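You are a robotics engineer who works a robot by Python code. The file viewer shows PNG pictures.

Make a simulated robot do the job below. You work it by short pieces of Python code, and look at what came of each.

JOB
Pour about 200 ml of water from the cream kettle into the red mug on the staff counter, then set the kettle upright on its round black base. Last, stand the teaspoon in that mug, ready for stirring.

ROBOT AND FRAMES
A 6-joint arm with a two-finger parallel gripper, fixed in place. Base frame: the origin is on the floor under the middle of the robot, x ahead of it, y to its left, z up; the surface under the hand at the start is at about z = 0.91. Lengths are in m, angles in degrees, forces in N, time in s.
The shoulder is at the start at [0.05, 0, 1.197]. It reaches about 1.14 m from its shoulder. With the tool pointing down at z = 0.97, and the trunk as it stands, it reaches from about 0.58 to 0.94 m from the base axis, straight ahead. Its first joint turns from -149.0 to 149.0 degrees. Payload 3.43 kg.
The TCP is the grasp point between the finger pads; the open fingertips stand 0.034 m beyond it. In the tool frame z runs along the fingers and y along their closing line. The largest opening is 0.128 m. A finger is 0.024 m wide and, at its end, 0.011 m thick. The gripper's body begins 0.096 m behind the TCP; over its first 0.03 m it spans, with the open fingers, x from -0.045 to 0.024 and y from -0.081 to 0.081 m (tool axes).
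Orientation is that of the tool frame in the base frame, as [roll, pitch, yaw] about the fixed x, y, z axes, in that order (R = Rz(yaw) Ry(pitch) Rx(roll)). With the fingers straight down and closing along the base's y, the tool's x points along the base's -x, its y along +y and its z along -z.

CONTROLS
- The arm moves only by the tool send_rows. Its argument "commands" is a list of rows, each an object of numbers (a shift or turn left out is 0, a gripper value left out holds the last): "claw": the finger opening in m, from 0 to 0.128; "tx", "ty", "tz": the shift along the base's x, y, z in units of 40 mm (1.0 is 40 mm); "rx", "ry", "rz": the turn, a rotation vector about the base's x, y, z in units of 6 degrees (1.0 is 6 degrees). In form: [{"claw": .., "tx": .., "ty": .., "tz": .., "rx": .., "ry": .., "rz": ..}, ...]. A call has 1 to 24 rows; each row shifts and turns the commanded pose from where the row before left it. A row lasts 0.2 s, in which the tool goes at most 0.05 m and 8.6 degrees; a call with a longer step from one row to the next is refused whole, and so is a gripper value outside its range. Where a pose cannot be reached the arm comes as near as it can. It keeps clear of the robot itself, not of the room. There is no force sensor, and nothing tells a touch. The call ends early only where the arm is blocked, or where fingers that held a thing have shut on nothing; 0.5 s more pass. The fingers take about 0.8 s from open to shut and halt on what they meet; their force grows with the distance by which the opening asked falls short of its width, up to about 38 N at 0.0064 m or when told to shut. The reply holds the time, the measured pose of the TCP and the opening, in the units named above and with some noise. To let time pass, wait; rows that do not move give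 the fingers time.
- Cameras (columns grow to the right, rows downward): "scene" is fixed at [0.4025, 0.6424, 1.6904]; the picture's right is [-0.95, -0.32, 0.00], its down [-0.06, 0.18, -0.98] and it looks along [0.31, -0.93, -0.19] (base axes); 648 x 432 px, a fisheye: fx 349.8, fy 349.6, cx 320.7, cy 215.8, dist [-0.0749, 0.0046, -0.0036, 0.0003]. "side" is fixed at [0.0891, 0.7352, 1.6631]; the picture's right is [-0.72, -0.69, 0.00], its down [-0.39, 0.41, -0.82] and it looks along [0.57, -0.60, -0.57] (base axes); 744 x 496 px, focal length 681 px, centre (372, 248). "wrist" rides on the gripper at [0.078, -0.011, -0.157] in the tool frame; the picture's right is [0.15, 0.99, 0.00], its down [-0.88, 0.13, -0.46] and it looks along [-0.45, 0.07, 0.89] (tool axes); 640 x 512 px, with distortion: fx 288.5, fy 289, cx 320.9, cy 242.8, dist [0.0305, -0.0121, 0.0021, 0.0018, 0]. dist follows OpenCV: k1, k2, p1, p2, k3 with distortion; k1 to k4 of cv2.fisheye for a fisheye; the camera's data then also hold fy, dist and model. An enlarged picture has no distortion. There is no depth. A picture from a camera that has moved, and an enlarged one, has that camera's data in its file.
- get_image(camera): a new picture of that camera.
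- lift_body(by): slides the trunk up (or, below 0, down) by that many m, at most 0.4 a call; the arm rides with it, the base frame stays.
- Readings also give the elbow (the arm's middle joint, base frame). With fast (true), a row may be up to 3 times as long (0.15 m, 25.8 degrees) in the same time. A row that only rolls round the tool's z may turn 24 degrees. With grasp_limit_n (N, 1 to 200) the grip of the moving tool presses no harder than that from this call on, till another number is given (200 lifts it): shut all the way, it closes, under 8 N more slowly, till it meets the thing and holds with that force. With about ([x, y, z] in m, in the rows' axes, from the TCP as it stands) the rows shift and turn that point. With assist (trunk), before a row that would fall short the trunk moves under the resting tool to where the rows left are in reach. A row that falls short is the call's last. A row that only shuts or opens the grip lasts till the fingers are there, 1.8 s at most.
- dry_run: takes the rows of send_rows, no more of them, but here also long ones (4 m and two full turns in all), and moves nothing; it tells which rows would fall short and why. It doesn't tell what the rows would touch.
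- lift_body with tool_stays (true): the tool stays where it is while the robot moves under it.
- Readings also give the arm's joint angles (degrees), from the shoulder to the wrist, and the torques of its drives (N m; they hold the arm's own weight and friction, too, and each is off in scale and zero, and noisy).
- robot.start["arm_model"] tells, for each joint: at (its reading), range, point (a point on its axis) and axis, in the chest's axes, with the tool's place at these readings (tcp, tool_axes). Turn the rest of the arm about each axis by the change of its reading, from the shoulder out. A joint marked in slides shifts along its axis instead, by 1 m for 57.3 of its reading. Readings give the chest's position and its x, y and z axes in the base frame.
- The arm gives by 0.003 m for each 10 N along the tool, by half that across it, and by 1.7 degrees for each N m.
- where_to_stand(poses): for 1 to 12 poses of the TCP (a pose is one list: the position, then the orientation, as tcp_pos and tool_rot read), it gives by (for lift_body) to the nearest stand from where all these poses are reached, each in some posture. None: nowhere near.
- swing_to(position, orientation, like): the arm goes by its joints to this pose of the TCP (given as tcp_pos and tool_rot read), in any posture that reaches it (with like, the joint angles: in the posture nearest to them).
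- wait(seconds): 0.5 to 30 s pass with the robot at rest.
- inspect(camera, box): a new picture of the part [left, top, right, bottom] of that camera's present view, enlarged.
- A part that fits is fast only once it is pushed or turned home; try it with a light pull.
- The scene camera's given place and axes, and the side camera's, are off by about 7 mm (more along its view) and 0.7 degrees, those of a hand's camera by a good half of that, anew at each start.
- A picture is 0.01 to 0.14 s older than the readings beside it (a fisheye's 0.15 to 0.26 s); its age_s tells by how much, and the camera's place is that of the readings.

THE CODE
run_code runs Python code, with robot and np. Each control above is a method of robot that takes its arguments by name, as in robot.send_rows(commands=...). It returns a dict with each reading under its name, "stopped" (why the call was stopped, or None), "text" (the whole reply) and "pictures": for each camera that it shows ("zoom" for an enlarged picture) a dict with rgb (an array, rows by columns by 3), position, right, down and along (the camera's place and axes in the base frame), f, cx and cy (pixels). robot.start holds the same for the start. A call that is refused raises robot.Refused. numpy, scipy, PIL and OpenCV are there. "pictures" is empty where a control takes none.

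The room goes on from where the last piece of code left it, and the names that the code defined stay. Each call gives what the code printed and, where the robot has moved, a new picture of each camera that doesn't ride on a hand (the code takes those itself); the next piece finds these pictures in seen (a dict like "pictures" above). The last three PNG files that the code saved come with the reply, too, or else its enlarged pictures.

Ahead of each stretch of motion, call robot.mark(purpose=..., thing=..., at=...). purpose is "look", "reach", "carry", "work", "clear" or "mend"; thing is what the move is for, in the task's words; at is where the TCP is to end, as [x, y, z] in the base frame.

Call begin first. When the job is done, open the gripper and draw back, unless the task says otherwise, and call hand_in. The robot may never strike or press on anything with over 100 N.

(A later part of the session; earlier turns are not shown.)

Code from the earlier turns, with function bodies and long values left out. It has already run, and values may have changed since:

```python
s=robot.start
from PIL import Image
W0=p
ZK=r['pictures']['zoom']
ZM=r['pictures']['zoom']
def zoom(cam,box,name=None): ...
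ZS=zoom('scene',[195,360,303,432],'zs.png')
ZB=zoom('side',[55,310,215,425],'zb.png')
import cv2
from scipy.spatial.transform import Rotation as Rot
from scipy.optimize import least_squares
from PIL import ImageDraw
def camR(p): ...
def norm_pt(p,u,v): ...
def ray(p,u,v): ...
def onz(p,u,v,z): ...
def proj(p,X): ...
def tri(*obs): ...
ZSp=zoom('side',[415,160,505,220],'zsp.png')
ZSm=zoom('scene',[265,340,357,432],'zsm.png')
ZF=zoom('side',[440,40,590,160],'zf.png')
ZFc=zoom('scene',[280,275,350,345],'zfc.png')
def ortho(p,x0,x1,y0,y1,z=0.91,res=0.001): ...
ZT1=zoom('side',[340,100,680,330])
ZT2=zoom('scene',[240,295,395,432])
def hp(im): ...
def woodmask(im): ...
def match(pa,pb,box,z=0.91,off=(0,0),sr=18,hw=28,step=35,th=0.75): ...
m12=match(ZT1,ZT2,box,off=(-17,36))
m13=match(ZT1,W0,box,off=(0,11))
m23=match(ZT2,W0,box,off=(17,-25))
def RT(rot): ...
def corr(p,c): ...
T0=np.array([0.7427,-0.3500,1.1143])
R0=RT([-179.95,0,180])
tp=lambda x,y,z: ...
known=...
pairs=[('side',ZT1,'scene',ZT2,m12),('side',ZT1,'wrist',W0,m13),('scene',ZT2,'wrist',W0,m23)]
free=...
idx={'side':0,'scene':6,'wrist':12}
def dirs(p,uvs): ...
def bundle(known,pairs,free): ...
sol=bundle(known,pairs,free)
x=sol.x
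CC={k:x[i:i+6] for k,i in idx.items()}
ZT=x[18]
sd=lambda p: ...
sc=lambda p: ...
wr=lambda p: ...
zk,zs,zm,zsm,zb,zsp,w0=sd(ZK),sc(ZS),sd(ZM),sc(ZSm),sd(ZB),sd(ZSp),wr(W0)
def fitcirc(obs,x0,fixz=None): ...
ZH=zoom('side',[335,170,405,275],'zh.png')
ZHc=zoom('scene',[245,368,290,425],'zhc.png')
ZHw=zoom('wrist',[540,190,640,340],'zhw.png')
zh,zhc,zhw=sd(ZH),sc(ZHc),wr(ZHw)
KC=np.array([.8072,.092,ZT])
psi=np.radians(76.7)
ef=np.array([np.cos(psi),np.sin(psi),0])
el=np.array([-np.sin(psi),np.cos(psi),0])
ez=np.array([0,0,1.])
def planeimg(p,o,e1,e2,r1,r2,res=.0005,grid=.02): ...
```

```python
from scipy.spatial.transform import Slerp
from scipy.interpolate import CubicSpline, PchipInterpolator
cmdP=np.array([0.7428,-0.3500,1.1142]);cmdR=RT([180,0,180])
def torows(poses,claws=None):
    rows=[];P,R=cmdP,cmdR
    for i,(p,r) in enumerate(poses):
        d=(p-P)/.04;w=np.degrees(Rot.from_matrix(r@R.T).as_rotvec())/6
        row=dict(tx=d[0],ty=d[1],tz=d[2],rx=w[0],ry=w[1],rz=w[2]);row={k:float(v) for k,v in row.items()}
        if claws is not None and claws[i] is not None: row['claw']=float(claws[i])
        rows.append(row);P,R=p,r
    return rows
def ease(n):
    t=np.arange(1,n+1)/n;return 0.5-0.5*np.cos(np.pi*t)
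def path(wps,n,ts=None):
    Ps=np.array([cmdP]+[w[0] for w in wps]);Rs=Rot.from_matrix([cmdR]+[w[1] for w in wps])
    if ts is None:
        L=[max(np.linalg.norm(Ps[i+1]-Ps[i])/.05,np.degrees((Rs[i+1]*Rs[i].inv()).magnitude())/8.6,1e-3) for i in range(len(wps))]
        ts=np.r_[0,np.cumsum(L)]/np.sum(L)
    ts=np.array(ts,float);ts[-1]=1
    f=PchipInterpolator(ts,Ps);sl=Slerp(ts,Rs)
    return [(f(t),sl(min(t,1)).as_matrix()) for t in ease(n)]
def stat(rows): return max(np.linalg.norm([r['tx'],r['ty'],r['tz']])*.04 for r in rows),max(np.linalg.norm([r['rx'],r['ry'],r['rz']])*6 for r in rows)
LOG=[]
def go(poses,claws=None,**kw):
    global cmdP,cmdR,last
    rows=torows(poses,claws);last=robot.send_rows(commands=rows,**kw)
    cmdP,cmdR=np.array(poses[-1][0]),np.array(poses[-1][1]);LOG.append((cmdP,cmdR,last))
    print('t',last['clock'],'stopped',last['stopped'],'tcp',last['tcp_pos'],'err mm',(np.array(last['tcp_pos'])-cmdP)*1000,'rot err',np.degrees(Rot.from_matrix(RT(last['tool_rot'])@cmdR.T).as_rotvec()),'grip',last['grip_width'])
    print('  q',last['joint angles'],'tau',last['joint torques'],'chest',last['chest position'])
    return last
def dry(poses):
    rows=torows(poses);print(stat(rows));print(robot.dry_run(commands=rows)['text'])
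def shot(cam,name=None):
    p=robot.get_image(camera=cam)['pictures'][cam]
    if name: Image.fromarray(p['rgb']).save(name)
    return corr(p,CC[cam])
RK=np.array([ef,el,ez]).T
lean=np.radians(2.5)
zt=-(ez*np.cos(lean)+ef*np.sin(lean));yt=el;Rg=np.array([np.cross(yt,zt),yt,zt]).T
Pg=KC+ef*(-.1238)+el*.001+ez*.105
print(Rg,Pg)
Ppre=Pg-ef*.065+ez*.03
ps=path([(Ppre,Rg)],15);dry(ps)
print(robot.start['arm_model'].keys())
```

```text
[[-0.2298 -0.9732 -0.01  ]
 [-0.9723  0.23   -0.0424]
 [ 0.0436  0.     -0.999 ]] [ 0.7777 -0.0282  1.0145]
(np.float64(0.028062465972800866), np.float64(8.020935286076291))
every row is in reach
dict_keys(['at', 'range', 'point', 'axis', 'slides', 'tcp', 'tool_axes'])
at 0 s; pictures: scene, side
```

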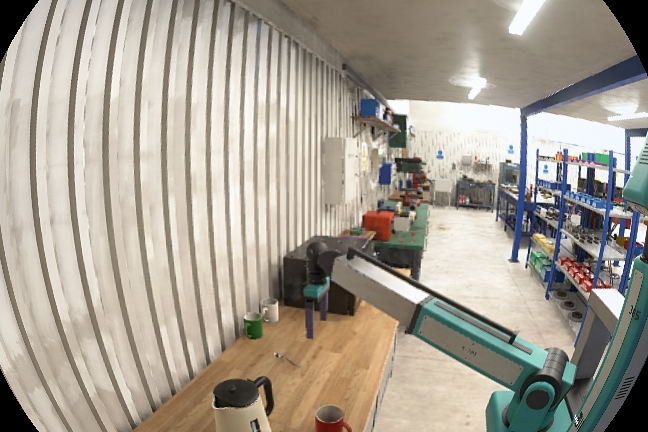

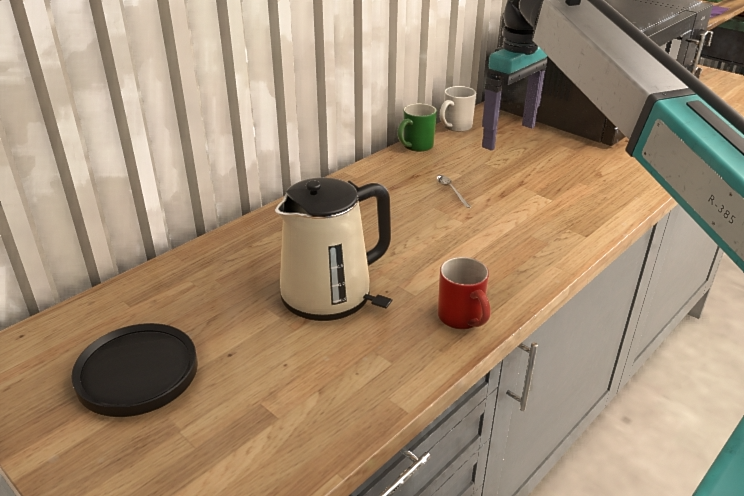

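```python
def ik(P,R,zs=1.1962):
    W=P-R[:,2]*.246;v=W-[.05,0,zs];L=np.linalg.norm(v);a=v/L
    yaw=np.arctan2(a[1],a[0]);elv=np.arcsin(a[2])
    side=np.array([-np.sin(yaw),np.cos(yaw),0]);up=np.cross(a,side);z=R[:,2]
    q6=-np.degrees(np.arccos(z@a));q5=np.degrees(np.arctan2(z@side,-z@up))
    ax=np.cross(a,z);ax/=np.linalg.norm(ax)
    q7=np.degrees(np.arctan2(np.cross(ax,R[:,1])@z,ax@R[:,1]))
    return np.round([-np.degrees(yaw),90+np.degrees(elv),(L-.52)*57.3,q5,q6,q7],1)
print(ik(cmdP,cmdR),ik(Pg,Rg))
MUG=np.array([.5945,-.0195,1.0037]);LIP=np.array([.082,0,.193])
Gp=RK.T@(Pg-KC);GR=RK.T@Rg
def KR(head,tilt): return (Rot.from_euler('z',head,degrees=True)*Rot.from_euler('y',tilt,degrees=True)).as_matrix()
def lippose(lip,head,tilt):
    R=KR(head,tilt);return (np.array(lip)+R@(Gp-LIP),R@GR)
for h in (77,90,100,110):
    for t,dz in ((0,.13),(30,.09),(50,.05),(65,.02),(85,.02)): print(h,t,ik(*lippose(MUG+[0,-.015,dz],h,t)))
for h in (60,77,90): print(h,ik(np.array([.873,.427,.96])+KR(h,0)@Gp,KR(h,0)@GR))
robot.mark(purpose='reach',thing='cream kettle',at=[float(v) for v in Pg])
go(ps,[.075]*len(ps))
W1=shot('wrist','w1.png'); z1=sd(zoom('side',[290,90,480,290],'z1.png'))
```

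```text
[  26.8  101.9   15.7    0.  -101.9  -26.8] [  1.4  95.   12.2  -2.5 -95.5 -78.3]
77 0 [  24.2   99.9    2.1   -2.5  -99.4 -101.6]
77 30 [  13.1  103.8    1.9  -33.3 -101.5  -97.6]
77 50 [   4.1  101.3    2.   -53.8 -103.9  -93.7]
77 65 [  -2.5   97.3    2.4  -68.6 -107.1  -90.9]
77 85 [ -10.1   93.5    3.7  -88.8 -113.2  -92.7]
90 0 [  22.9   99.2    4.4   -2.3  -98.2 -113.3]
90 30 [  12.9  103.3    3.   -31.7  -94.4 -107.9]
90 50 [   4.1  101.2    2.   -52.5  -93.6 -101.4]
90 65 [ -2.7  97.4   1.6 -68.  -95.4 -95.8]
90 85 [ -11.    93.7    2.   -88.2 -101.1  -93.3]
100 0 [  21.4   98.7    6.2   -2.2  -97.4 -121.7]
100 30 [  12.4  102.9    3.9  -29.8  -89.4 -115.7]
100 50 [   4.1  101.2    2.1  -50.5  -85.9 -107.5]
100 65 [ -2.7  97.6   1.  -66.7 -86.2 -99.8]
100 85 [-11.3  93.8   0.6 -87.6 -91.4 -93.8]
110 0 [  19.7   98.4    7.7   -1.9  -96.8 -129.9]
110 30 [  11.7  102.6    4.7  -27.3  -84.8 -123.6]
110 50 [   4.1  101.2    2.1  -47.6  -78.5 -114. ]
110 65 [  -2.4   97.7    0.5  -64.7  -77.  -104.2]
110 85 [-11.1  94.   -0.8 -86.8 -81.3 -94.5]
60 [-23.3  97.8  18.4  -1.5 -99.8 -36.9]
77 [-21.7  97.6  19.8  -2.1 -99.  -55.6]
90 [-20.9  97.4  21.   -2.4 -98.3 -69.4]
t 3.4 stopped None tcp [0.7632, -0.0927, 1.0447] err mm [ 0.4066 -1.1939  0.1838] rot err [ 0.2176  0.0512 -0.0042] grip 0.0754
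  q [6.6, 97.4, 0.0, 11.8, -2.3, -97.7, -83.6] tau [-0.74, 20.59, -0.02, 0.94, 0.0, -0.04, 0.11] chest [-0.0003, -0.0007, 1.196]
at 3 s; pictures: scene, side, w1.png, z1.png
```

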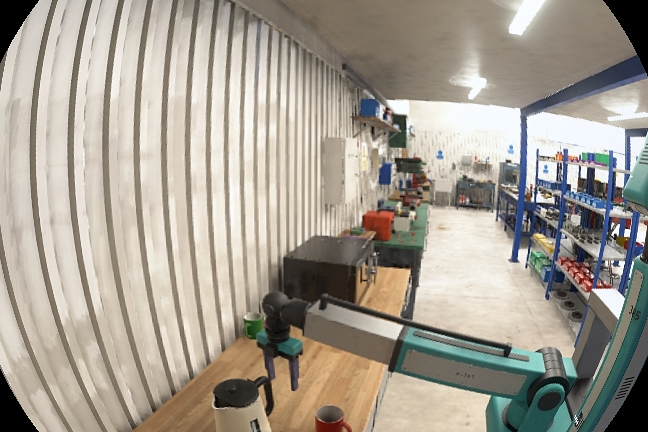

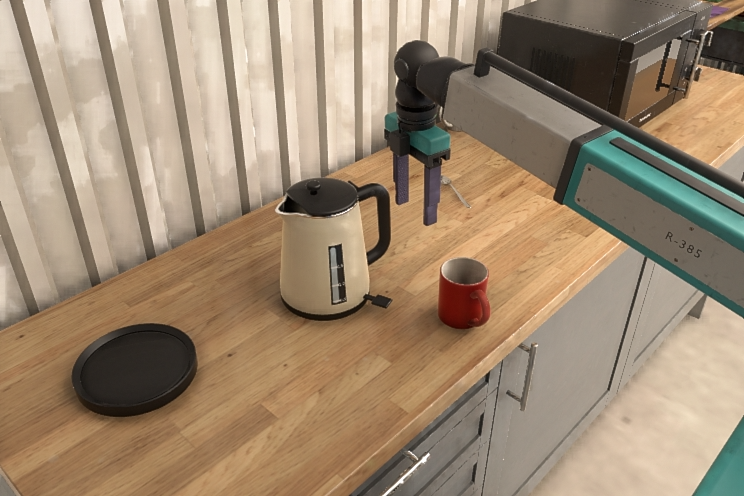

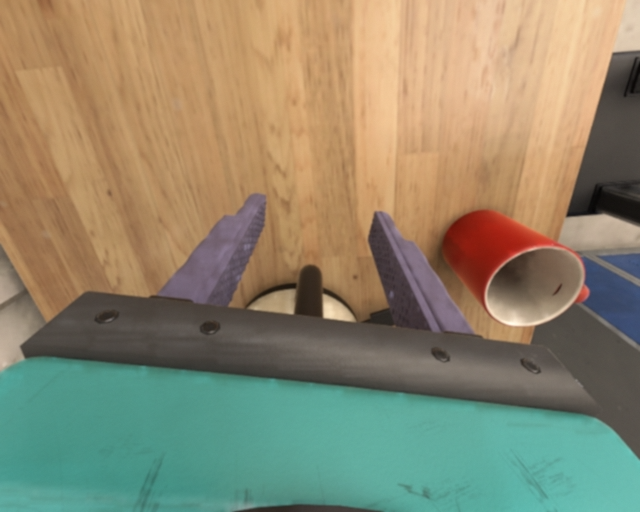

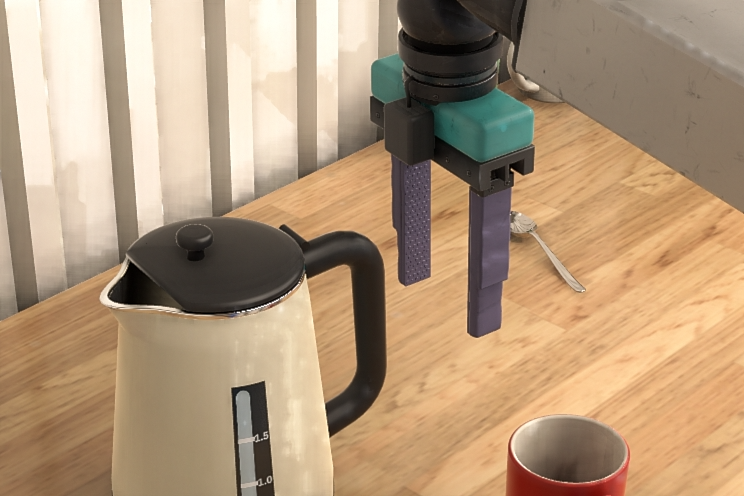

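```python
zw=wr(zoom('wrist',[235,190,395,330]))
def overlay(p,curves,name,scale=1):
    im=Image.fromarray(p['rgb']);
    if scale!=1: im=im.resize((int(im.size[0]*scale),int(im.size[1]*scale)),Image.BICUBIC)
    d=ImageDraw.Draw(im);cols=[(0,255,0),(0,255,255),(255,0,255),(255,255,0),(80,80,255),(255,128,0)]
    for i,c in enumerate(curves):
        for u,v in proj(p,c)*scale: d.ellipse([u-.8,v-.8,u+.8,v+.8],fill=cols[i%6])
    if name: im.save(name)
    return np.array(im)
def circ(c,r,R=np.eye(3),n=60):
    a=np.linspace(0,2*np.pi,n,endpoint=False);return np.array(c)+(np.c_[np.cos(a),np.sin(a),0*a]*r)@R.T
def seg(a,b,n=20): return np.linspace(a,b,n)
kp=lambda f,l,z:KC+RK@np.array([f,l,z])
def fingers(P,R,w): return np.vstack([seg(P+R@[x,y,.034],P+R@[x,y,-.08],10) for x in(-.012,.012) for y in(-w/2,w/2)])
cur=[circ(KC,.079),seg(kp(-.1255,.011,.06),kp(-.121,.011,.16)),seg(kp(-.1255,-.011,.06),kp(-.121,-.011,.16)),fingers(cmdP,cmdR,.075)]
overlay(zw,cur,'a.png',1.5)
zwm=wr(zoom('wrist',[430,195,600,335]))
overlay(zwm,[circ(MUG,.0396),circ([MUG[0],MUG[1],ZT+.002],.037)],'b.png',1.5)
overlay(z1,cur,'c.png',1.5);
```

```text
at 3 s; pictures: a.png, b.png, c.png
```

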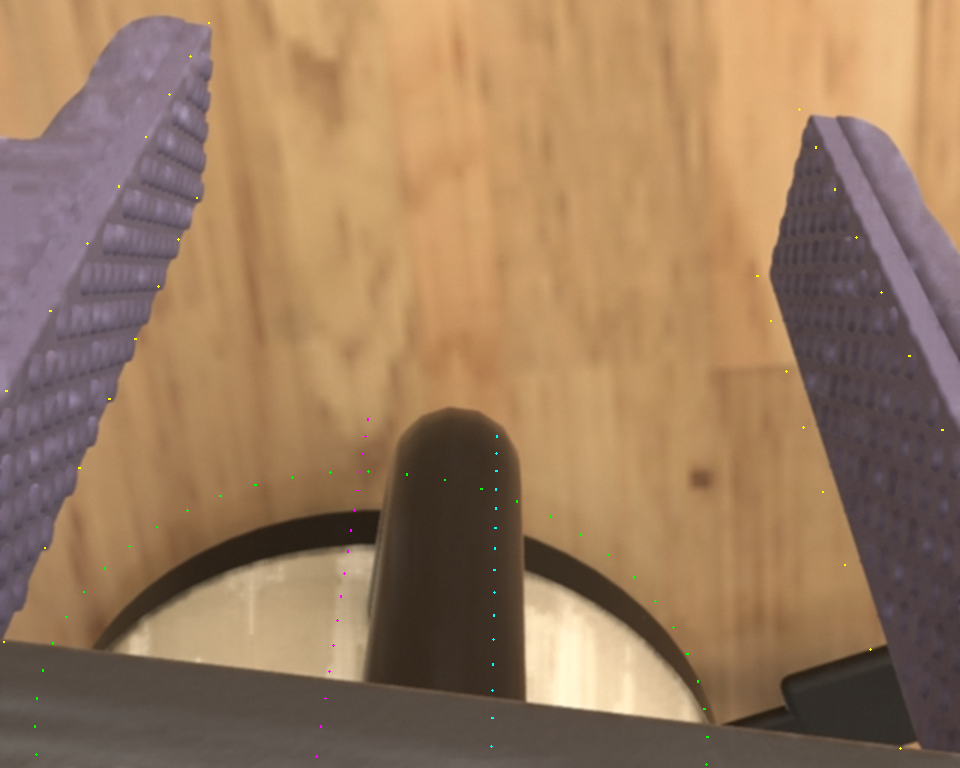

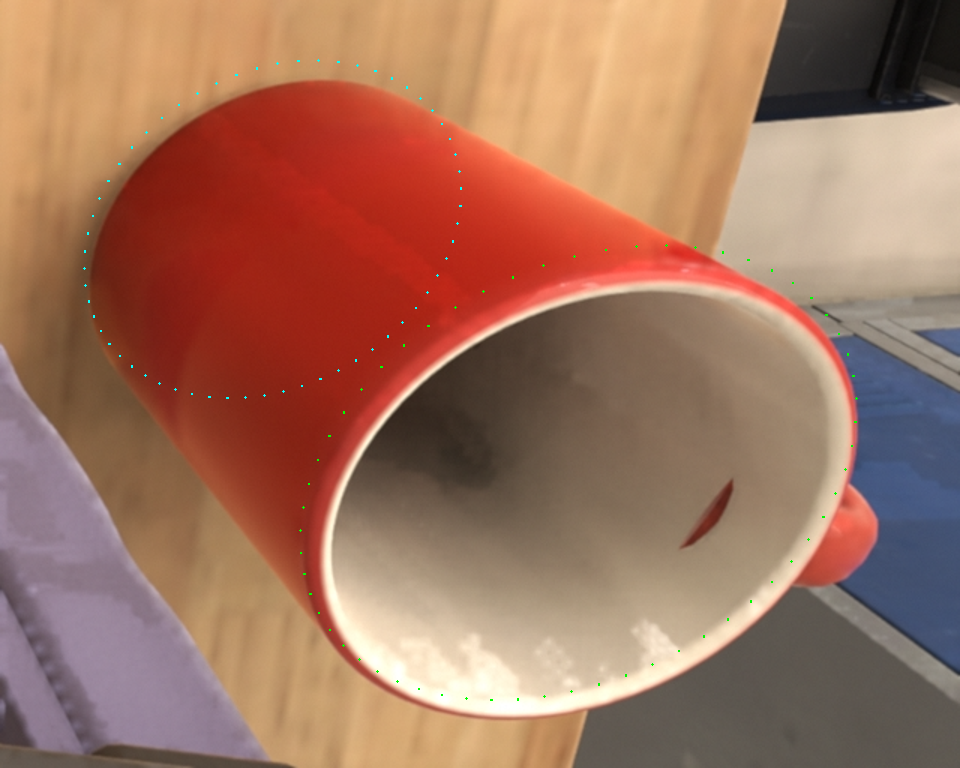

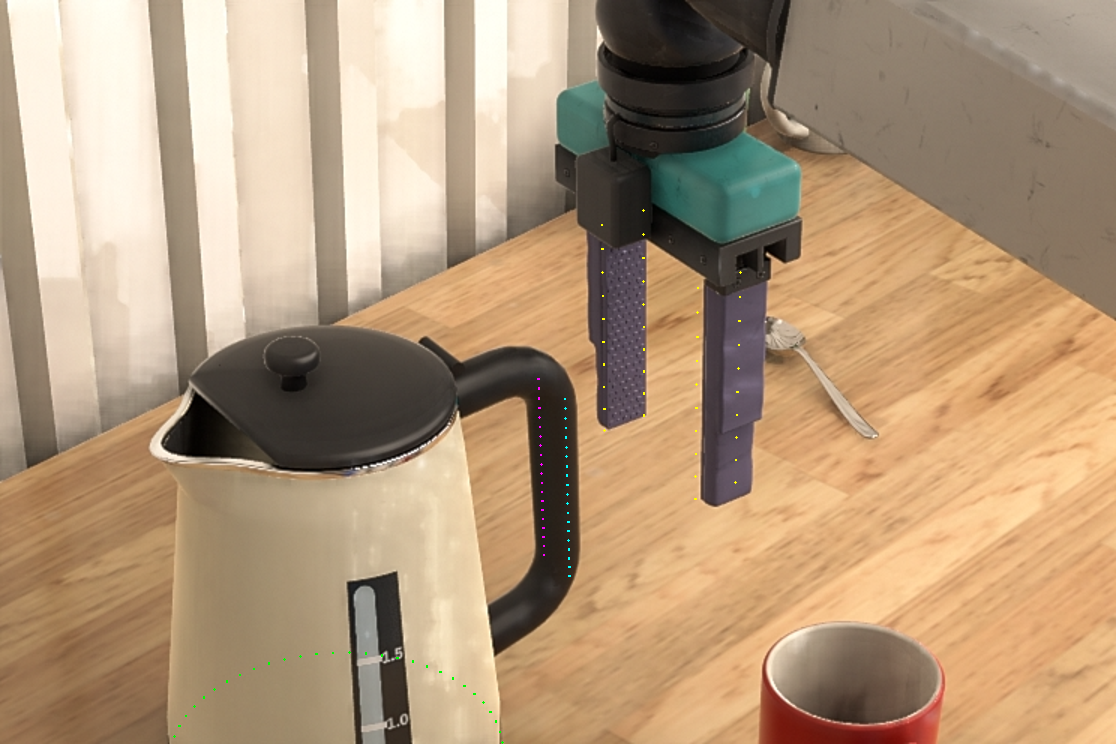

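```python
W1r=robot.get_image(camera='wrist')['pictures']['wrist']
ZT3=zoom('side',[300,130,640,400]);ZT4=zoom('scene',[225,310,385,432])
w1=wr(W1r)
box=(0.5,1.13,-0.3,0.15)
def rawm(pa,ca,pb,cb,box,**k): return (ca,pa,cb,pb,match(corr(pa,CC[ca]),corr(pb,CC[cb]),box,z=ZT,**k))
new=[rawm(ZT3,'side',W1r,'wrist',box,step=25,hw=22),rawm(ZT4,'scene',W1r,'wrist',box,step=25,hw=22),rawm(W0,'wrist',W1r,'wrist',box,step=25,hw=22),rawm(ZT1,'side',W1r,'wrist',box,step=25,hw=22)]
for n in new: print(len(n[4]),np.mean([m[3]-m[2] for m in n[4]],0),np.std([m[3]-m[2] for m in n[4]],0))
print((W0['position']-np.array([0.7428,-0.3500,1.1142]))@RT([180,0,180]),(W1r['position']-cmdP)@cmdR,(W1r['position']-last['tcp_pos'])@RT(last['tool_rot']),(W0['position']-s['tcp_pos'])@RT(s['tool_rot']))
print(RT([180,0,180]).T@camR(W0));print(cmdR.T@camR(W1r));print(RT(last['tool_rot']).T@camR(W1r))
ZF1=zoom('side',[365,160,470,230],'a.png');ZF1c=zoom('scene',[250,350,310,400],'b.png');ZW1=zoom('wrist',[235,180,395,308],'c.png')
```

```text
28 [-0.0009  0.0034  0.    ] [0.0003 0.0007 0.    ]
26 [-0.0006  0.0031  0.    ] [0.0004 0.0007 0.    ]
48 [-0.0008  0.0033  0.    ] [0.0002 0.0009 0.    ]
34 [-0.0009  0.0035  0.    ] [0.0004 0.0034 0.    ]
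[ 0.0778 -0.0118 -0.1576] [ 0.0788 -0.011  -0.157 ] [ 0.0772 -0.0101 -0.1571] [ 0.0771 -0.0127 -0.1577]
[[ 0.1456 -0.8808 -0.4505]
 [ 0.9893  0.1295  0.0666]
 [-0.0003 -0.4554  0.8903]]
[[ 0.1462 -0.8789 -0.4541]
 [ 0.9892  0.1294  0.068 ]
 [-0.0011 -0.459   0.8883]]
[[ 0.1462 -0.8805 -0.451 ]
 [ 0.9892  0.1302  0.0664]
 [ 0.0001 -0.4557  0.89  ]]
at 3 s; pictures: a.png, b.png, c.png
```

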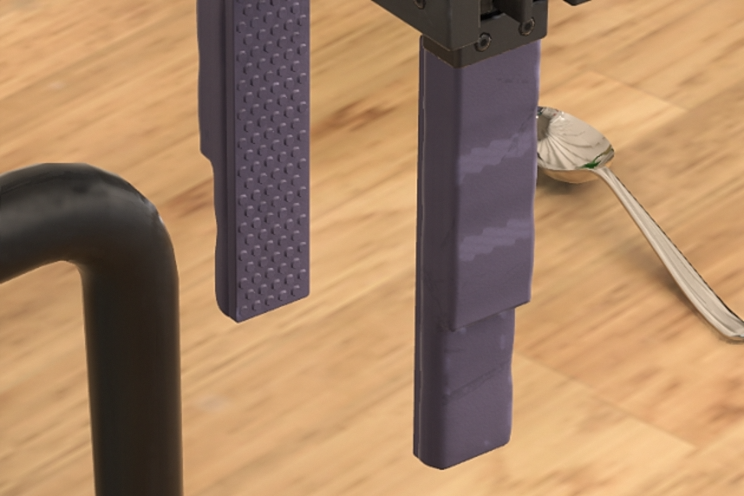

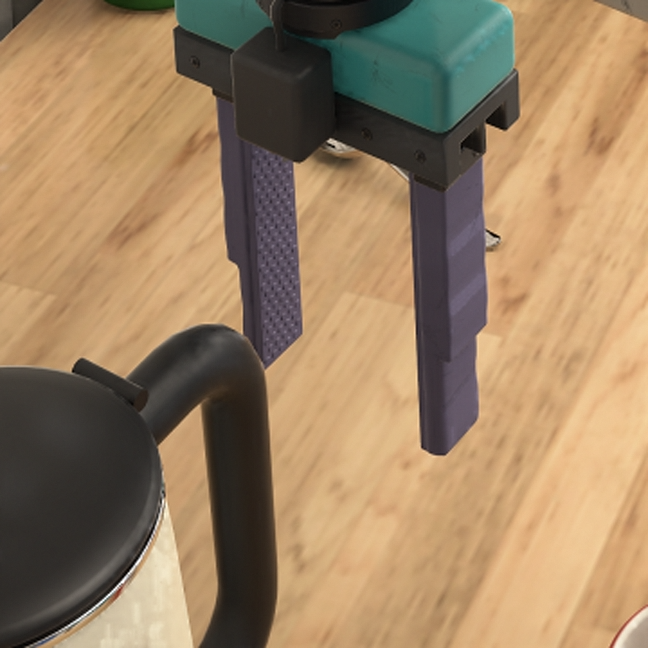

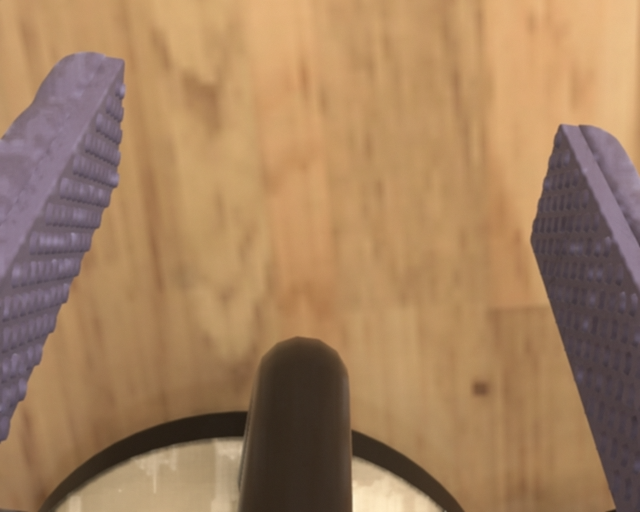

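```python
T1=(cmdP+np.array(last['tcp_pos']))/2;R1=Rot.from_matrix([cmdR,RT(last['tool_rot'])]).mean().as_matrix()
tp1=lambda x,y,z:T1+R1@np.array([x,y,z]);h=.0379
known2=known+[('side',ZF1,(237,322),tp1(-.012,-h,.034),4),('side',ZF1,(310,294),tp1(.012,-h,.034),4),('side',ZF1,(413,455),tp1(-.012,h,.034),4),
('scene',ZF1c,(303,333),tp1(.012,-h,.034),4),('scene',ZF1c,(421,448),tp1(-.012,h,.034),4),
('wrist',ZW1,(124,60),tp1(.012,-h,.034),4),('wrist',ZW1,(560,124),tp1(.012,h,.034),4),('wrist',ZW1,(531,240),tp1(-.012,h,.034),4),('wrist',ZW1,(117,180),tp1(-.012,-h,.034),4)]
pairs2=pairs+new[:3]
sol=bundle(known2,pairs2,free);x=sol.x
CC={k:x[i:i+6] for k,i in idx.items()};ZT=x[18]
for k,c in CC.items(): print(k,c[:3],np.degrees(c[3:]))
print(ZT,np.sqrt(np.mean(sol.fun**2)),sol.fun[19:61],sol.fun[-12:])
def remeasure():
    global zk,zs,zm,zsm,zb,zsp,w0,zh,zhc,zhw
    zk,zs,zm,zsm,zb,zsp,w0=sd(ZK),sc(ZS),sd(ZM),sc(ZSm),sd(ZB),sd(ZSp),wr(W0);zh,zhc,zhw=sd(ZH),sc(ZHc),wr(ZHw)
    print('knob',tri((zk,309,72),(zs,267,238))[0]);print('spout',tri((zk,199,150),(zs,147,391))[0])
    print('mug rim outer',fitcirc([(zm,247,150),(zm,355,84),(zm,492,168),(zm,380,228),(zm,290,208),(zm,450,109),(zsm,351,485),(zsm,432,418),(zsm,520,490),(zsm,440,558)],[.6,0,1.0,.04]))
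    print('mug bottom',fitcirc([(zm,239,375),(zm,270,418),(zm,310,436),(zm,360,443),(zm,400,438)],[.6,0,.91,.04],ZT+.002))
    z_=wr(ZW1)
    print('kettle bottom',fitcirc([(zk,215,408),(zk,240,441),(zk,290,463),(zk,340,469),(zk,400,459),(zk,445,435),(z_,40,510),(z_,130,435),(z_,240,412),(z_,355,431),(z_,462,510)],[.83,.08,.91,.08],ZT+.001))
    print('base bottom',fitcirc([(zb,130,393),(zb,200,446),(zb,300,462),(zb,450,432),(zb,560,368),(zb,630,280)],[.9,.4,.91,.09],ZT))
    print('spoon',tri((zsp,455,390),(zsm,275,175),(w0,849/2.5,150+149/2.5))[0],tri((zsp,290,198),(zsm,188,105),(w0,763/2.5,150+286/2.5))[0],tri((zsp,197,128),(zsm,142,81),(w0,729/2.5,150+344/2.5))[0])
remeasure()
z_=wr(ZW1)
obs=[(zh,404,170),(zh,412,310),(zh,468,170),(zh,470,310),(zhc,314,220),(zhc,326,360),(zhc,380,220),(zhc,387,360),(zhw,500,208),(zhw,630,287),(zhw,450,264),(zhw,630,378),(z_,248,410),(z_,239,505),(z_,351,420),(z_,353,505)]
def res(x):
    a=np.array([x[0],x[1],ZT+.105]);dv=np.array([x[2],x[3],1]);dv/=np.linalg.norm(dv);r=[]
    for o_ in obs:
        o,d=ray(*o_);n=np.cross(d,dv);n/=np.linalg.norm(n);r.append(abs((a-o)@n)-x[4])
    return r
so=least_squares(res,[.777,-.026,.01,.04,.011]);print(so.x,so.fun*1000)
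```

```text
side [-0.0019  0.0013 -0.0034] [ 0.1274  0.2461 -0.1084]
scene [-0.0026 -0.0002 -0.0164] [-0.5382  0.2637 -0.4373]
wrist [ 0.0007  0.0007 -0.0019] [ 0.0848  0.1754 -0.3702]
0.9082703149272565 0.41388966717714093 [ 2.7929 -0.1715  2.4272  1.0608 -1.1125 -0.86   -1.653   0.5853 -1.0567 -0.2588 -1.2366  0.126  -0.8955 -0.3268 -0.7657  0.3382 -0.5858 -0.1686
 -0.5632  0.4469 -0.3648 -0.6726 -0.1138  0.2463 -0.1481 -1.0452  0.1084 -1.1628 -1.0064 -1.9411 -0.033   0.0348 -0.8209 -0.1353  0.0874 -0.6293
 -1.8949 -0.8119 -2.1826  0.0908 -0.3929  0.8404] [0.5942 0.5942 0.6268 0.6268 0.8289 0.8289 0.0262 0.0262 0.2509 0.2509 0.2574 0.2574]
knob [0.8086 0.1111 1.1317]
spout [0.8263 0.177  1.1034]
mug rim outer (array([ 0.5921, -0.0163,  1.0034,  0.04  ]), np.float64(0.0008706480705601427))
mug bottom (array([ 0.5924, -0.0163,  0.91  ,  0.0373]), np.float64(0.00025229035819610696))
kettle bottom (array([0.8048, 0.1002, 0.91  , 0.0773]), np.float64(0.001124800925231928))
base bottom (array([0.8732, 0.4353, 0.91  , 0.0917]), np.float64(0.0005509089466756434))
spoon [ 0.7946 -0.3158  0.9101] [ 0.8771 -0.3508  0.9219] [ 0.9207 -0.3655  0.9215]
[ 0.7759 -0.0224  0.024   0.0338  0.0111] [ 0.6754 -0.3402  0.7973  0.2348  0.6471  0.1804  0.4573 -0.522   0.0189 -1.8043 -0.9247 -0.7095  0.7606 -0.3189  0.1039  0.7439]
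at 3 s; pictures: none, as the robot has not moved
```

```python
KC=np.array([.806,.0985,ZT]);MUG=np.array([.592,-.016,1.0034])
Pg=np.array([.7758,-.0218,1.011])
robot.mark(purpose='reach',thing='cream kettle',at=[float(v) for v in Pg])
go(path([(Pg,Rg)],7))
ZF2=zoom('side',[325,160,425,280],'a.png');ZF2c=zoom('scene',[235,360,300,425],'b.png');ZW2=zoom('wrist',[225,165,415,317],'c.png');W2r=robot.get_image(camera='wrist')['pictures']['wrist']
```

```text
t 5.2 stopped None tcp [0.7743, -0.0219, 1.0113] err mm [-1.5 -0.1  0.3] rot err [ 0.1204  0.0741 -0.1043] grip 0.0754
  q [0.9, 94.7, 0.0, 12.0, -2.3, -95.2, -77.7] tau [-0.44, 21.57, 0.14, 0.86, 0.17, -0.11, 0.04] chest [-0.0002, -0.0006, 1.196]
at 5 s; pictures: scene, side, a.png, b.png, c.png
```

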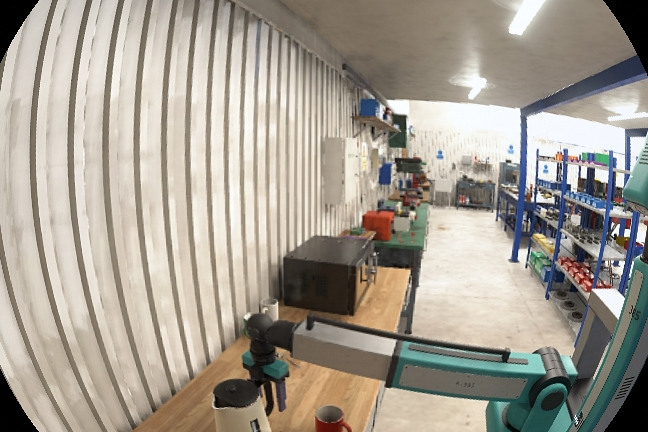

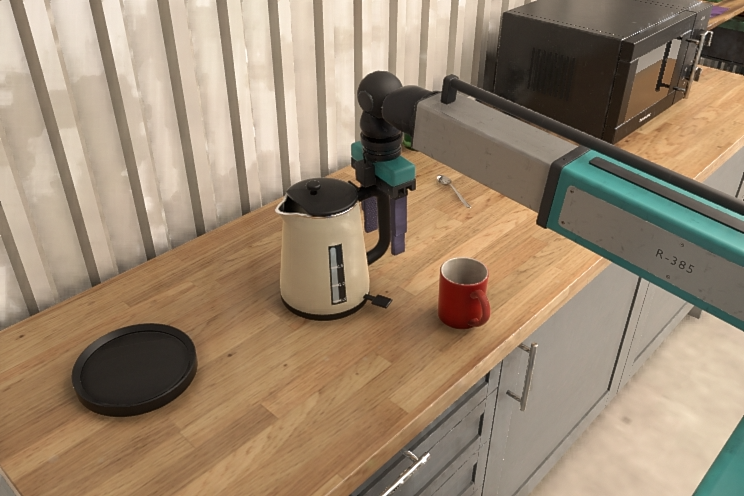

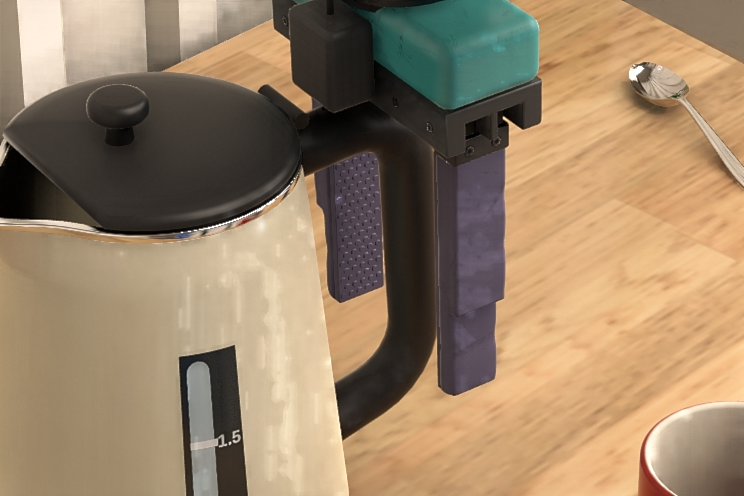

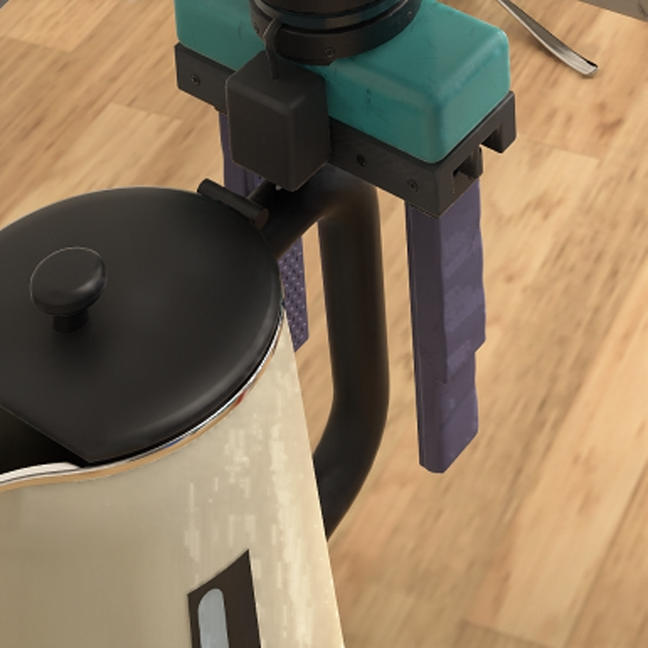

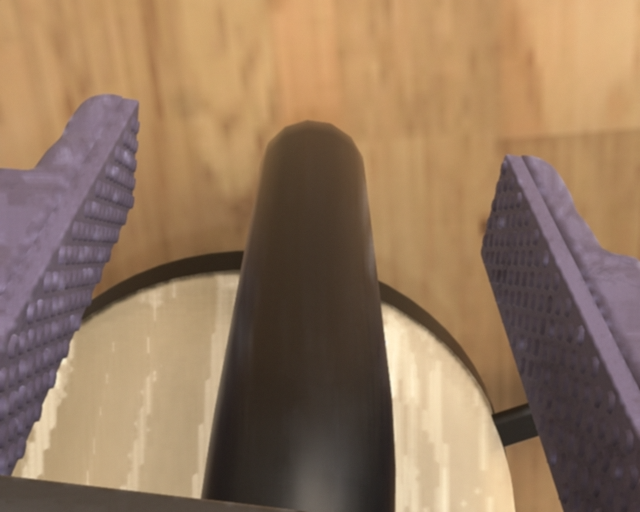

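```python
go([(cmdP,cmdR)],[0.0])
Gp=RK.T@(Pg-KC);GR=RK.T@Rg
ZW3=zoom('wrist',[225,165,415,317],'a.png');ZK3=zoom('side',[250,120,460,330])
robot.mark(purpose='carry',thing='cream kettle',at=[float(v) for v in Pg+[0,0,.04]])
go(path([(Pg+[0,0,.04],Rg)],7))
ZW4=zoom('wrist',[225,165,415,317],'b.png');ZK4=zoom('side',[250,120,460,330])
Image.fromarray(np.hstack([ZK3['rgb'],ZK4['rgb']])).save('c.png')
```

```text
t 6.8 stopped None tcp [0.7741, -0.022, 1.0111] err mm [-1.7 -0.2  0.1] rot err [ 0.0973 -0.0231 -0.1   ] grip 0.0234
  q [0.9, 94.7, 0.0, 12.0, -2.2, -95.2, -77.7] tau [-1.46, 20.54, -0.35, 0.69, 0.13, -0.14, -0.05] chest [-0.0003, -0.0007, 1.196]
t 9.0 stopped None tcp [0.7761, -0.0217, 1.0505] err mm [ 0.3  0.1 -0.5] rot err [-0.0742  0.1203 -0.1044] grip 0.0234
  q [0.9, 97.8, 0.0, 12.3, -2.4, -98.4, -77.9] tau [-0.35, 27.93, 0.74, 2.02, 0.17, -0.16, 0.11] chest [0.0005, -0.0002, 1.197]
at 9 s; pictures: scene, side, a.png, b.png, c.png
```

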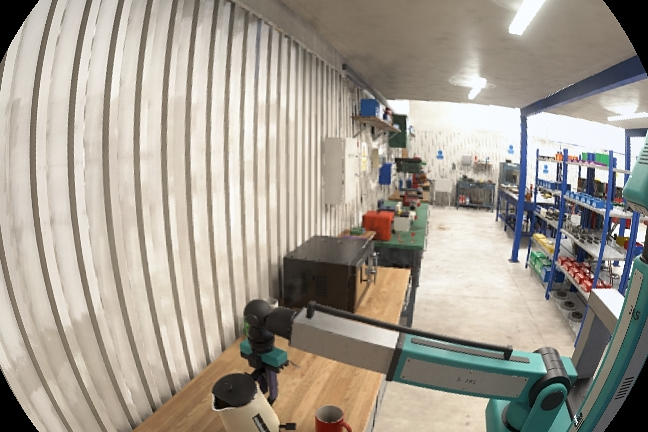

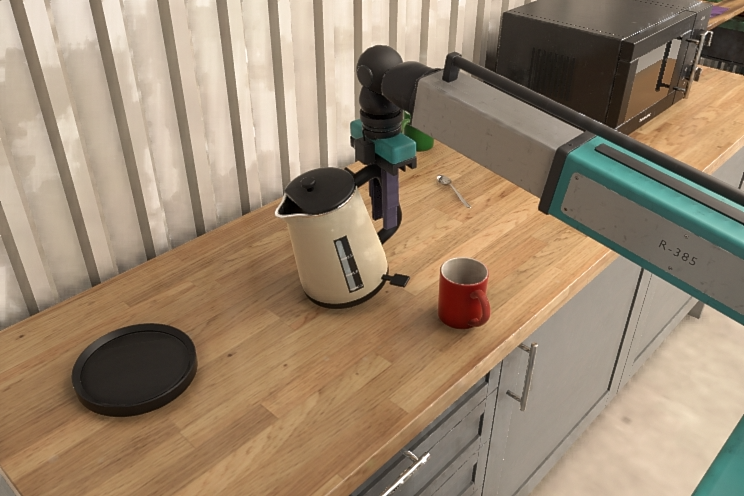

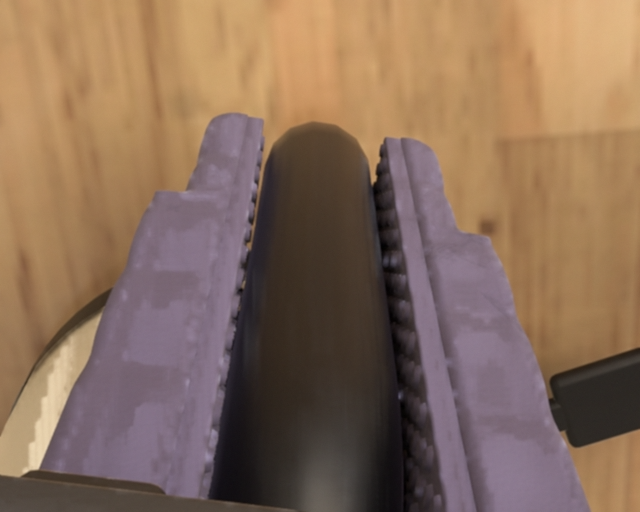

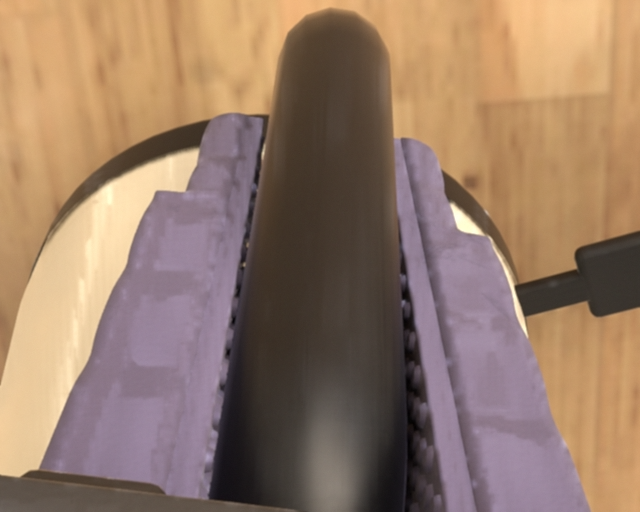

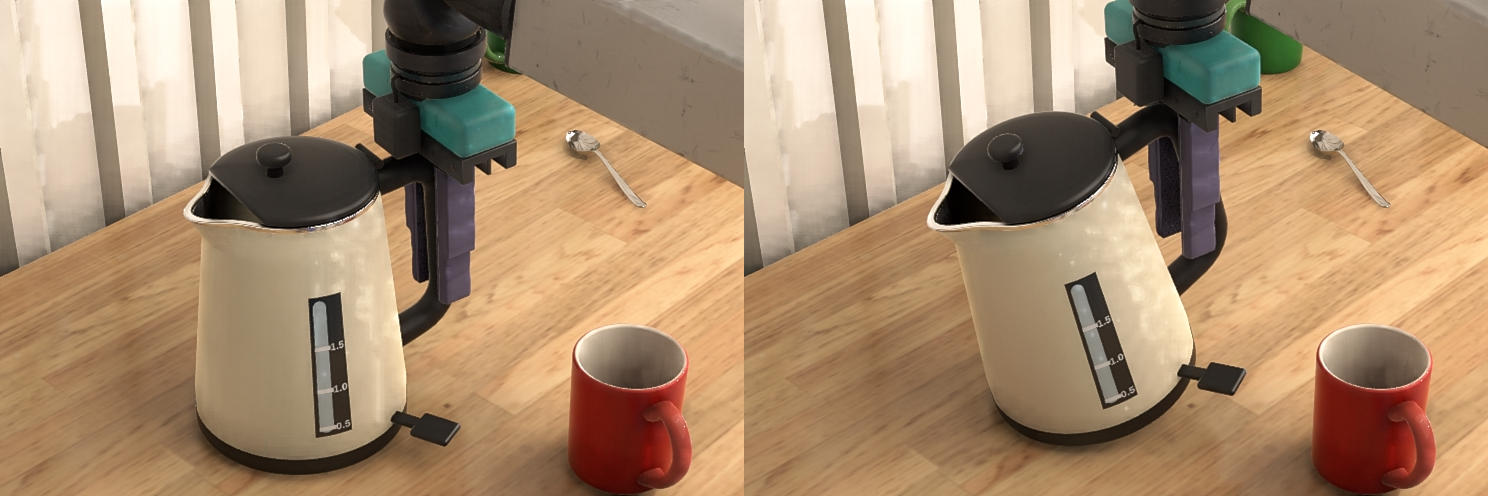

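```python
ZK5=zoom('side',[260,150,430,320],'a.png');ZS5=zoom('scene',[200,355,303,432],'b.png')
```

```text
at 9 s; pictures: a.png, b.png
```

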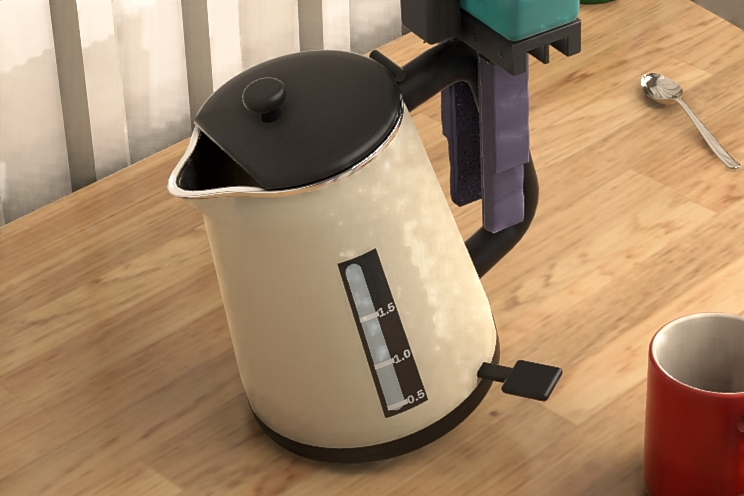

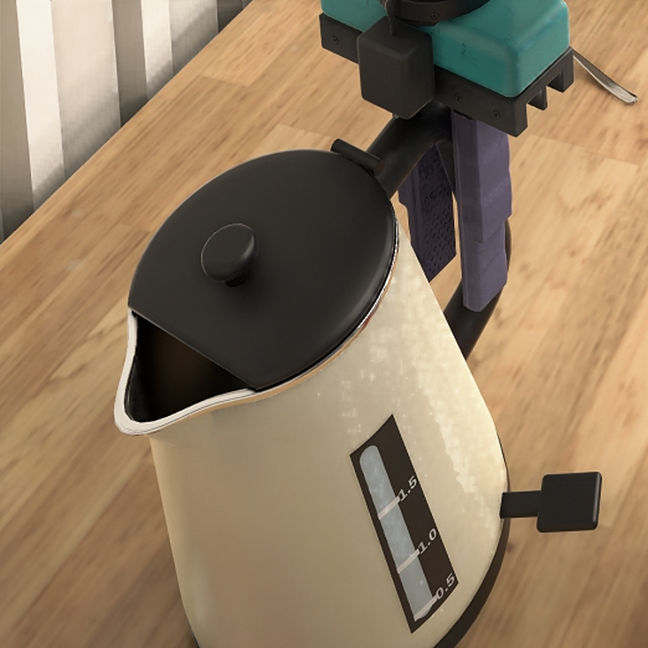

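```python
feat0={'knob':((309,72),(267,238)),'spout':((199,150),(147,391)),'sw1':((540,406),(562,557)),'sw2':((522,428),(556,603)),'lidL':((299,163),(283,367)),'lidR':((229,97),(161,290)),'h1':((413,63),(362,174)),'h2':((442,87),(404,196)),'g1':((352,252),(351,460)),'g2':((391,244),(393,428)),'m15':((371,314),(375,531)),'m10':((373,366),(380,598))}
KM={k:RK.T@(tri((zk,*a),(zs,*b))[0]-KC) for k,(a,b) in feat0.items()}
for k,v in KM.items(): print(k,v)
def fitk(obs,P0,R0_):
    def res(x):
        R=Rot.from_rotvec(x[3:]).as_matrix()@R0_
        return np.concatenate([proj(p,P0+x[:3]+R@KM[k])[0]-uv for p,k,uv in obs])
    so=least_squares(res,np.zeros(6));R=Rot.from_rotvec(so.x[3:]).as_matrix()@R0_
    print('rms',np.sqrt(np.mean(so.fun**2)),'pos',P0+so.x[:3],'head,tilt,roll',Rot.from_matrix(R).as_euler('ZYX',degrees=True))
    return P0+so.x[:3],R
f5={'knob':((263,92),(228,250)),'spout':((169,190),(120,429)),'sw1':((562,370),(602,474)),'sw2':((546,396),(596,526)),'lidL':((267,189),(257,389)),'lidR':((194,121),(128,306)),'h1':((375,54),(336,143)),'h2':((402,76),(380,167)),'g1':((337,264),(350,455)),'g2':((375,248),(391,414)),'m15':((370,317),(387,511)),'m10':((385,364),(406,564))}
a,b=sd(ZK5),sc(ZS5)
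Pk,Rk=fitk([(a,k,v[0]) for k,v in f5.items()]+[(b,k,v[1]) for k,v in f5.items()],KC,RK)
print('front edge',Pk+Rk@[.078,0,0])
# relative motion in kettle frame
Rrel=RK.T@Rk;trel=RK.T@(Pk-[0,0,.0397]-KC)
A=(np.eye(3)-Rrel)[np.ix_([0,2],[0,2])];print('pivot f,z',np.linalg.solve(A,trel[[0,2]]),'TCP',Gp)
```

```text
knob [0.0129 0.0003 0.2234]
spout [ 0.081  -0.0017  0.1951]
sw1 [-0.073   0.1052  0.0232]
sw2 [-0.0509  0.1187  0.0257]
lidL [0.042  0.0401 0.1961]
lidR [ 0.0421 -0.0412  0.197 ]
h1 [-0.0624 -0.0141  0.1997]
h2 [-0.0662  0.0111  0.195 ]
g1 [0.0245 0.0621 0.1443]
g2 [0.002  0.0661 0.1437]
m15 [0.0181 0.0689 0.1039]
m10 [0.0198 0.0721 0.0702]
rms 1.2526654390680925 pos [0.7952 0.0576 0.9265] head,tilt,roll [76.5001 13.6943  0.111 ]
front edge [0.8129 0.1313 0.908 ]
pivot f,z [-0.1106  0.1655] TCP [-0.124   0.0017  0.1027]
at 9 s; pictures: none, as the robot has not moved
```

```python
piv=Pk+Rk@[-.112,0,.166]
def about(piv,axis,deg,n,shift=(0,0,0)):
    out=[]
    for t in ease(n):
        Q=Rot.from_rotvec(np.array(axis)*np.radians(deg)*t).as_matrix();out.append((piv+Q@(cmdP-piv)+np.array(shift)*t,Q@cmdR))
    return out
ps=about(piv,el,-25,14);print(ik(*ps[-1]),stat(torows(ps)))
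robot.mark(purpose='mend',thing='cream kettle',at=[float(v) for v in ps[-1][0]])
go(ps)
ZK6=zoom('side',[260,130,450,320],'a.png');ZS6=zoom('scene',[195,350,303,432],'b.png');ZW6=zoom('wrist',[195,110,445,317],'c.png')
```

```text
[  6.9  96.6  11.5  22.4 -93.7 -81.6] (np.float64(0.00312830186993578), np.float64(2.781511674453929))
t 12.3 stopped None tcp [0.7817, 0.0045, 1.0503] err mm [-0.5152 -0.8383 -1.4803] rot err [-0.8543  0.298  -0.0625] grip 0.0234
  q [6.7, 96.6, 0.0, 11.5, 21.5, -93.8, -81.4] tau [-2.08, 29.73, -0.03, 1.3, 1.74, 0.16, 0.12] chest [0.0009, -0.0003, 1.197]
at 12 s; pictures: scene, side, a.png, b.png, c.png
```

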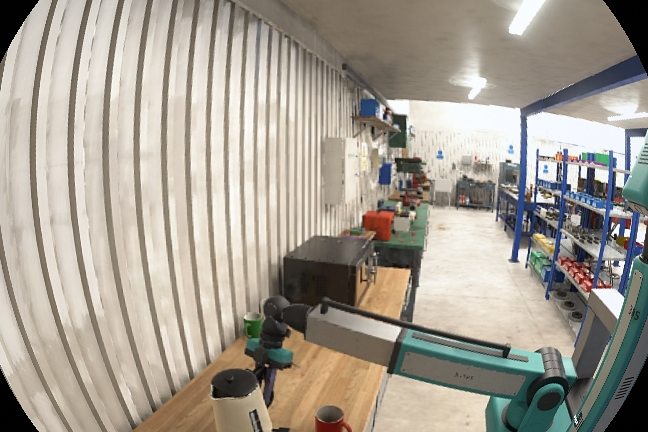

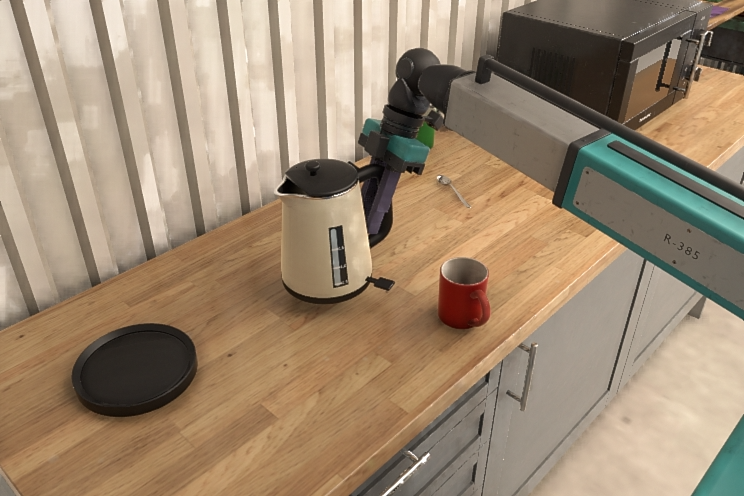

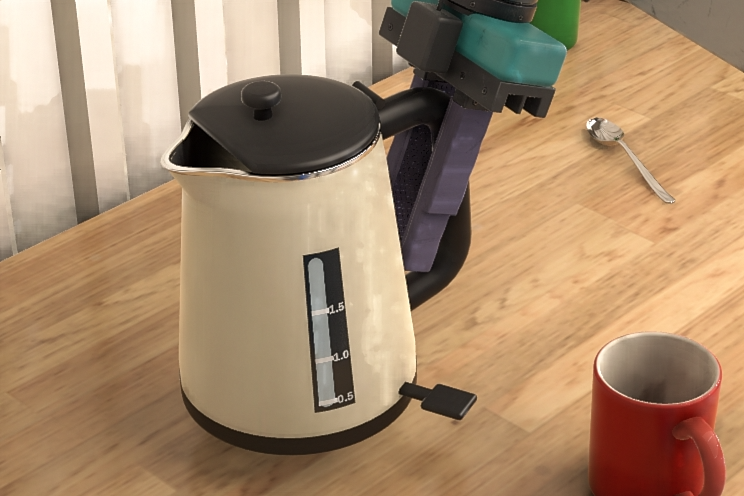

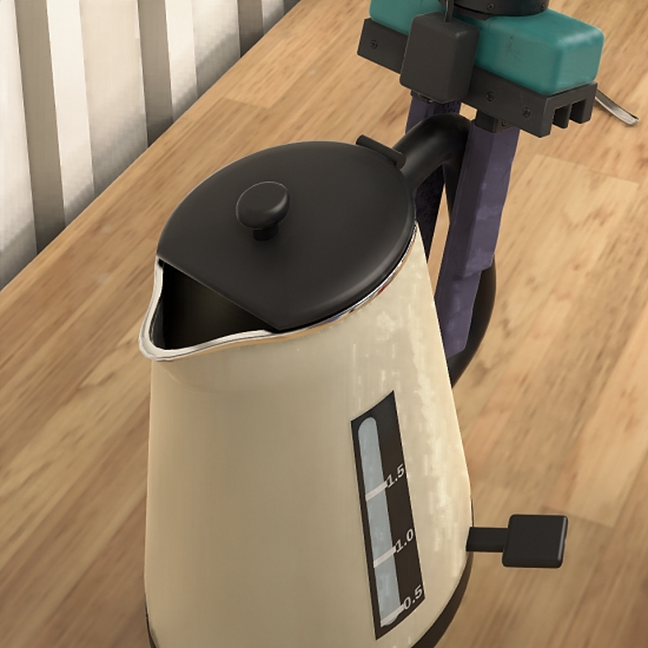

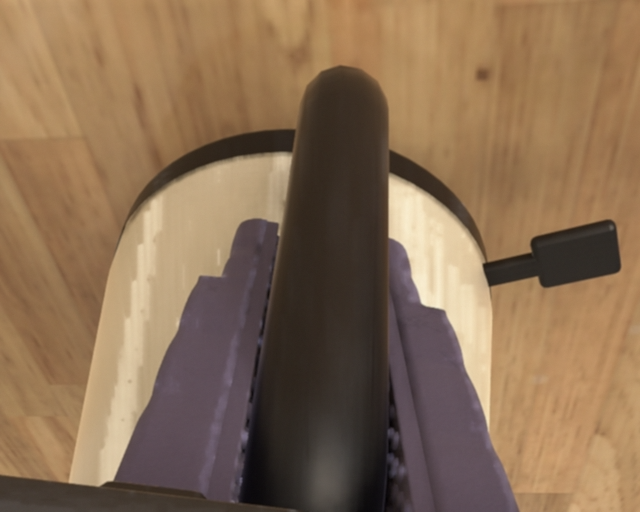

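```python
f6={'knob':((261,91),(262,201)),'spout':((161,162),(142,354)),'sw1':((477,396),(567,517)),'sw2':((461,415),(561,562)),'lidL':((253,173),(278,331)),'lidR':((188,114),(156,255)),'h1':((356,85),(360,139)),'h2':((382,105),(402,161)),'g1':((303,255),(350,421)),'g2':((339,248),(393,390)),'m15':((321,313),(375,492)),'m10':((323,360),(383,559))}
a,b=sd(ZK6),sc(ZS6)
Pk,Rk=fitk([(a,k,v[0]) for k,v in f6.items()]+[(b,k,v[1]) for k,v in f6.items()],KC,RK)
Gp=Rk.T@(cmdP-Pk);GR=Rk.T@cmdR;print(Gp,GR)
# interior model
g=.002
F,L,Z=np.meshgrid(np.arange(-.08,.085,g),np.arange(-.08,.08,g)+g/2,np.arange(.012,.193,g),indexing='ij')
rin=np.interp(Z,[0,.035,.193],[.0765,.0765,.0585])
ang=np.abs(np.arctan2(L,F));rin=rin+.019*np.exp(-(ang/.33)**2)*np.clip((Z-.155)/.038,0,1)**1.5
ins=np.hypot(F,L)<rin;Fi,Zi=F[ins],Z[ins]
print('vol at marks',[(Zi<z).sum()*g**3*1e6 for z in(.04,.0702,.1039,.2)])
def Vret(t):
    t=np.radians(t);return ((Zi-.194)*np.cos(t)-(Fi-.078)*np.sin(t)<0).sum()*g**3*1e6
print([(t,round(Vret(t))) for t in range(30,101,5)])
```

```text
rms 0.8993205525792504 pos [0.8039 0.0946 0.9441] head,tilt,roll [76.5624  1.3411  0.1063]
[-0.0943  0.0005  0.1055] [[-0.9147 -0.0024  0.4042]
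 [-0.003   1.     -0.0008]
 [-0.4042 -0.0019 -0.9147]]
vol at marks [np.float64(514.7520000000001), np.float64(1068.832), np.float64(1569.68), np.float64(2727.456)]
[(30, 2192), (35, 2058), (40, 1901), (45, 1722), (50, 1460), (55, 1179), (60, 909), (65, 667), (70, 457), (75, 278), (80, 135), (85, 36), (90, 0), (95, 0), (100, 0)]
at 12 s; pictures: none, as the robot has not moved
```

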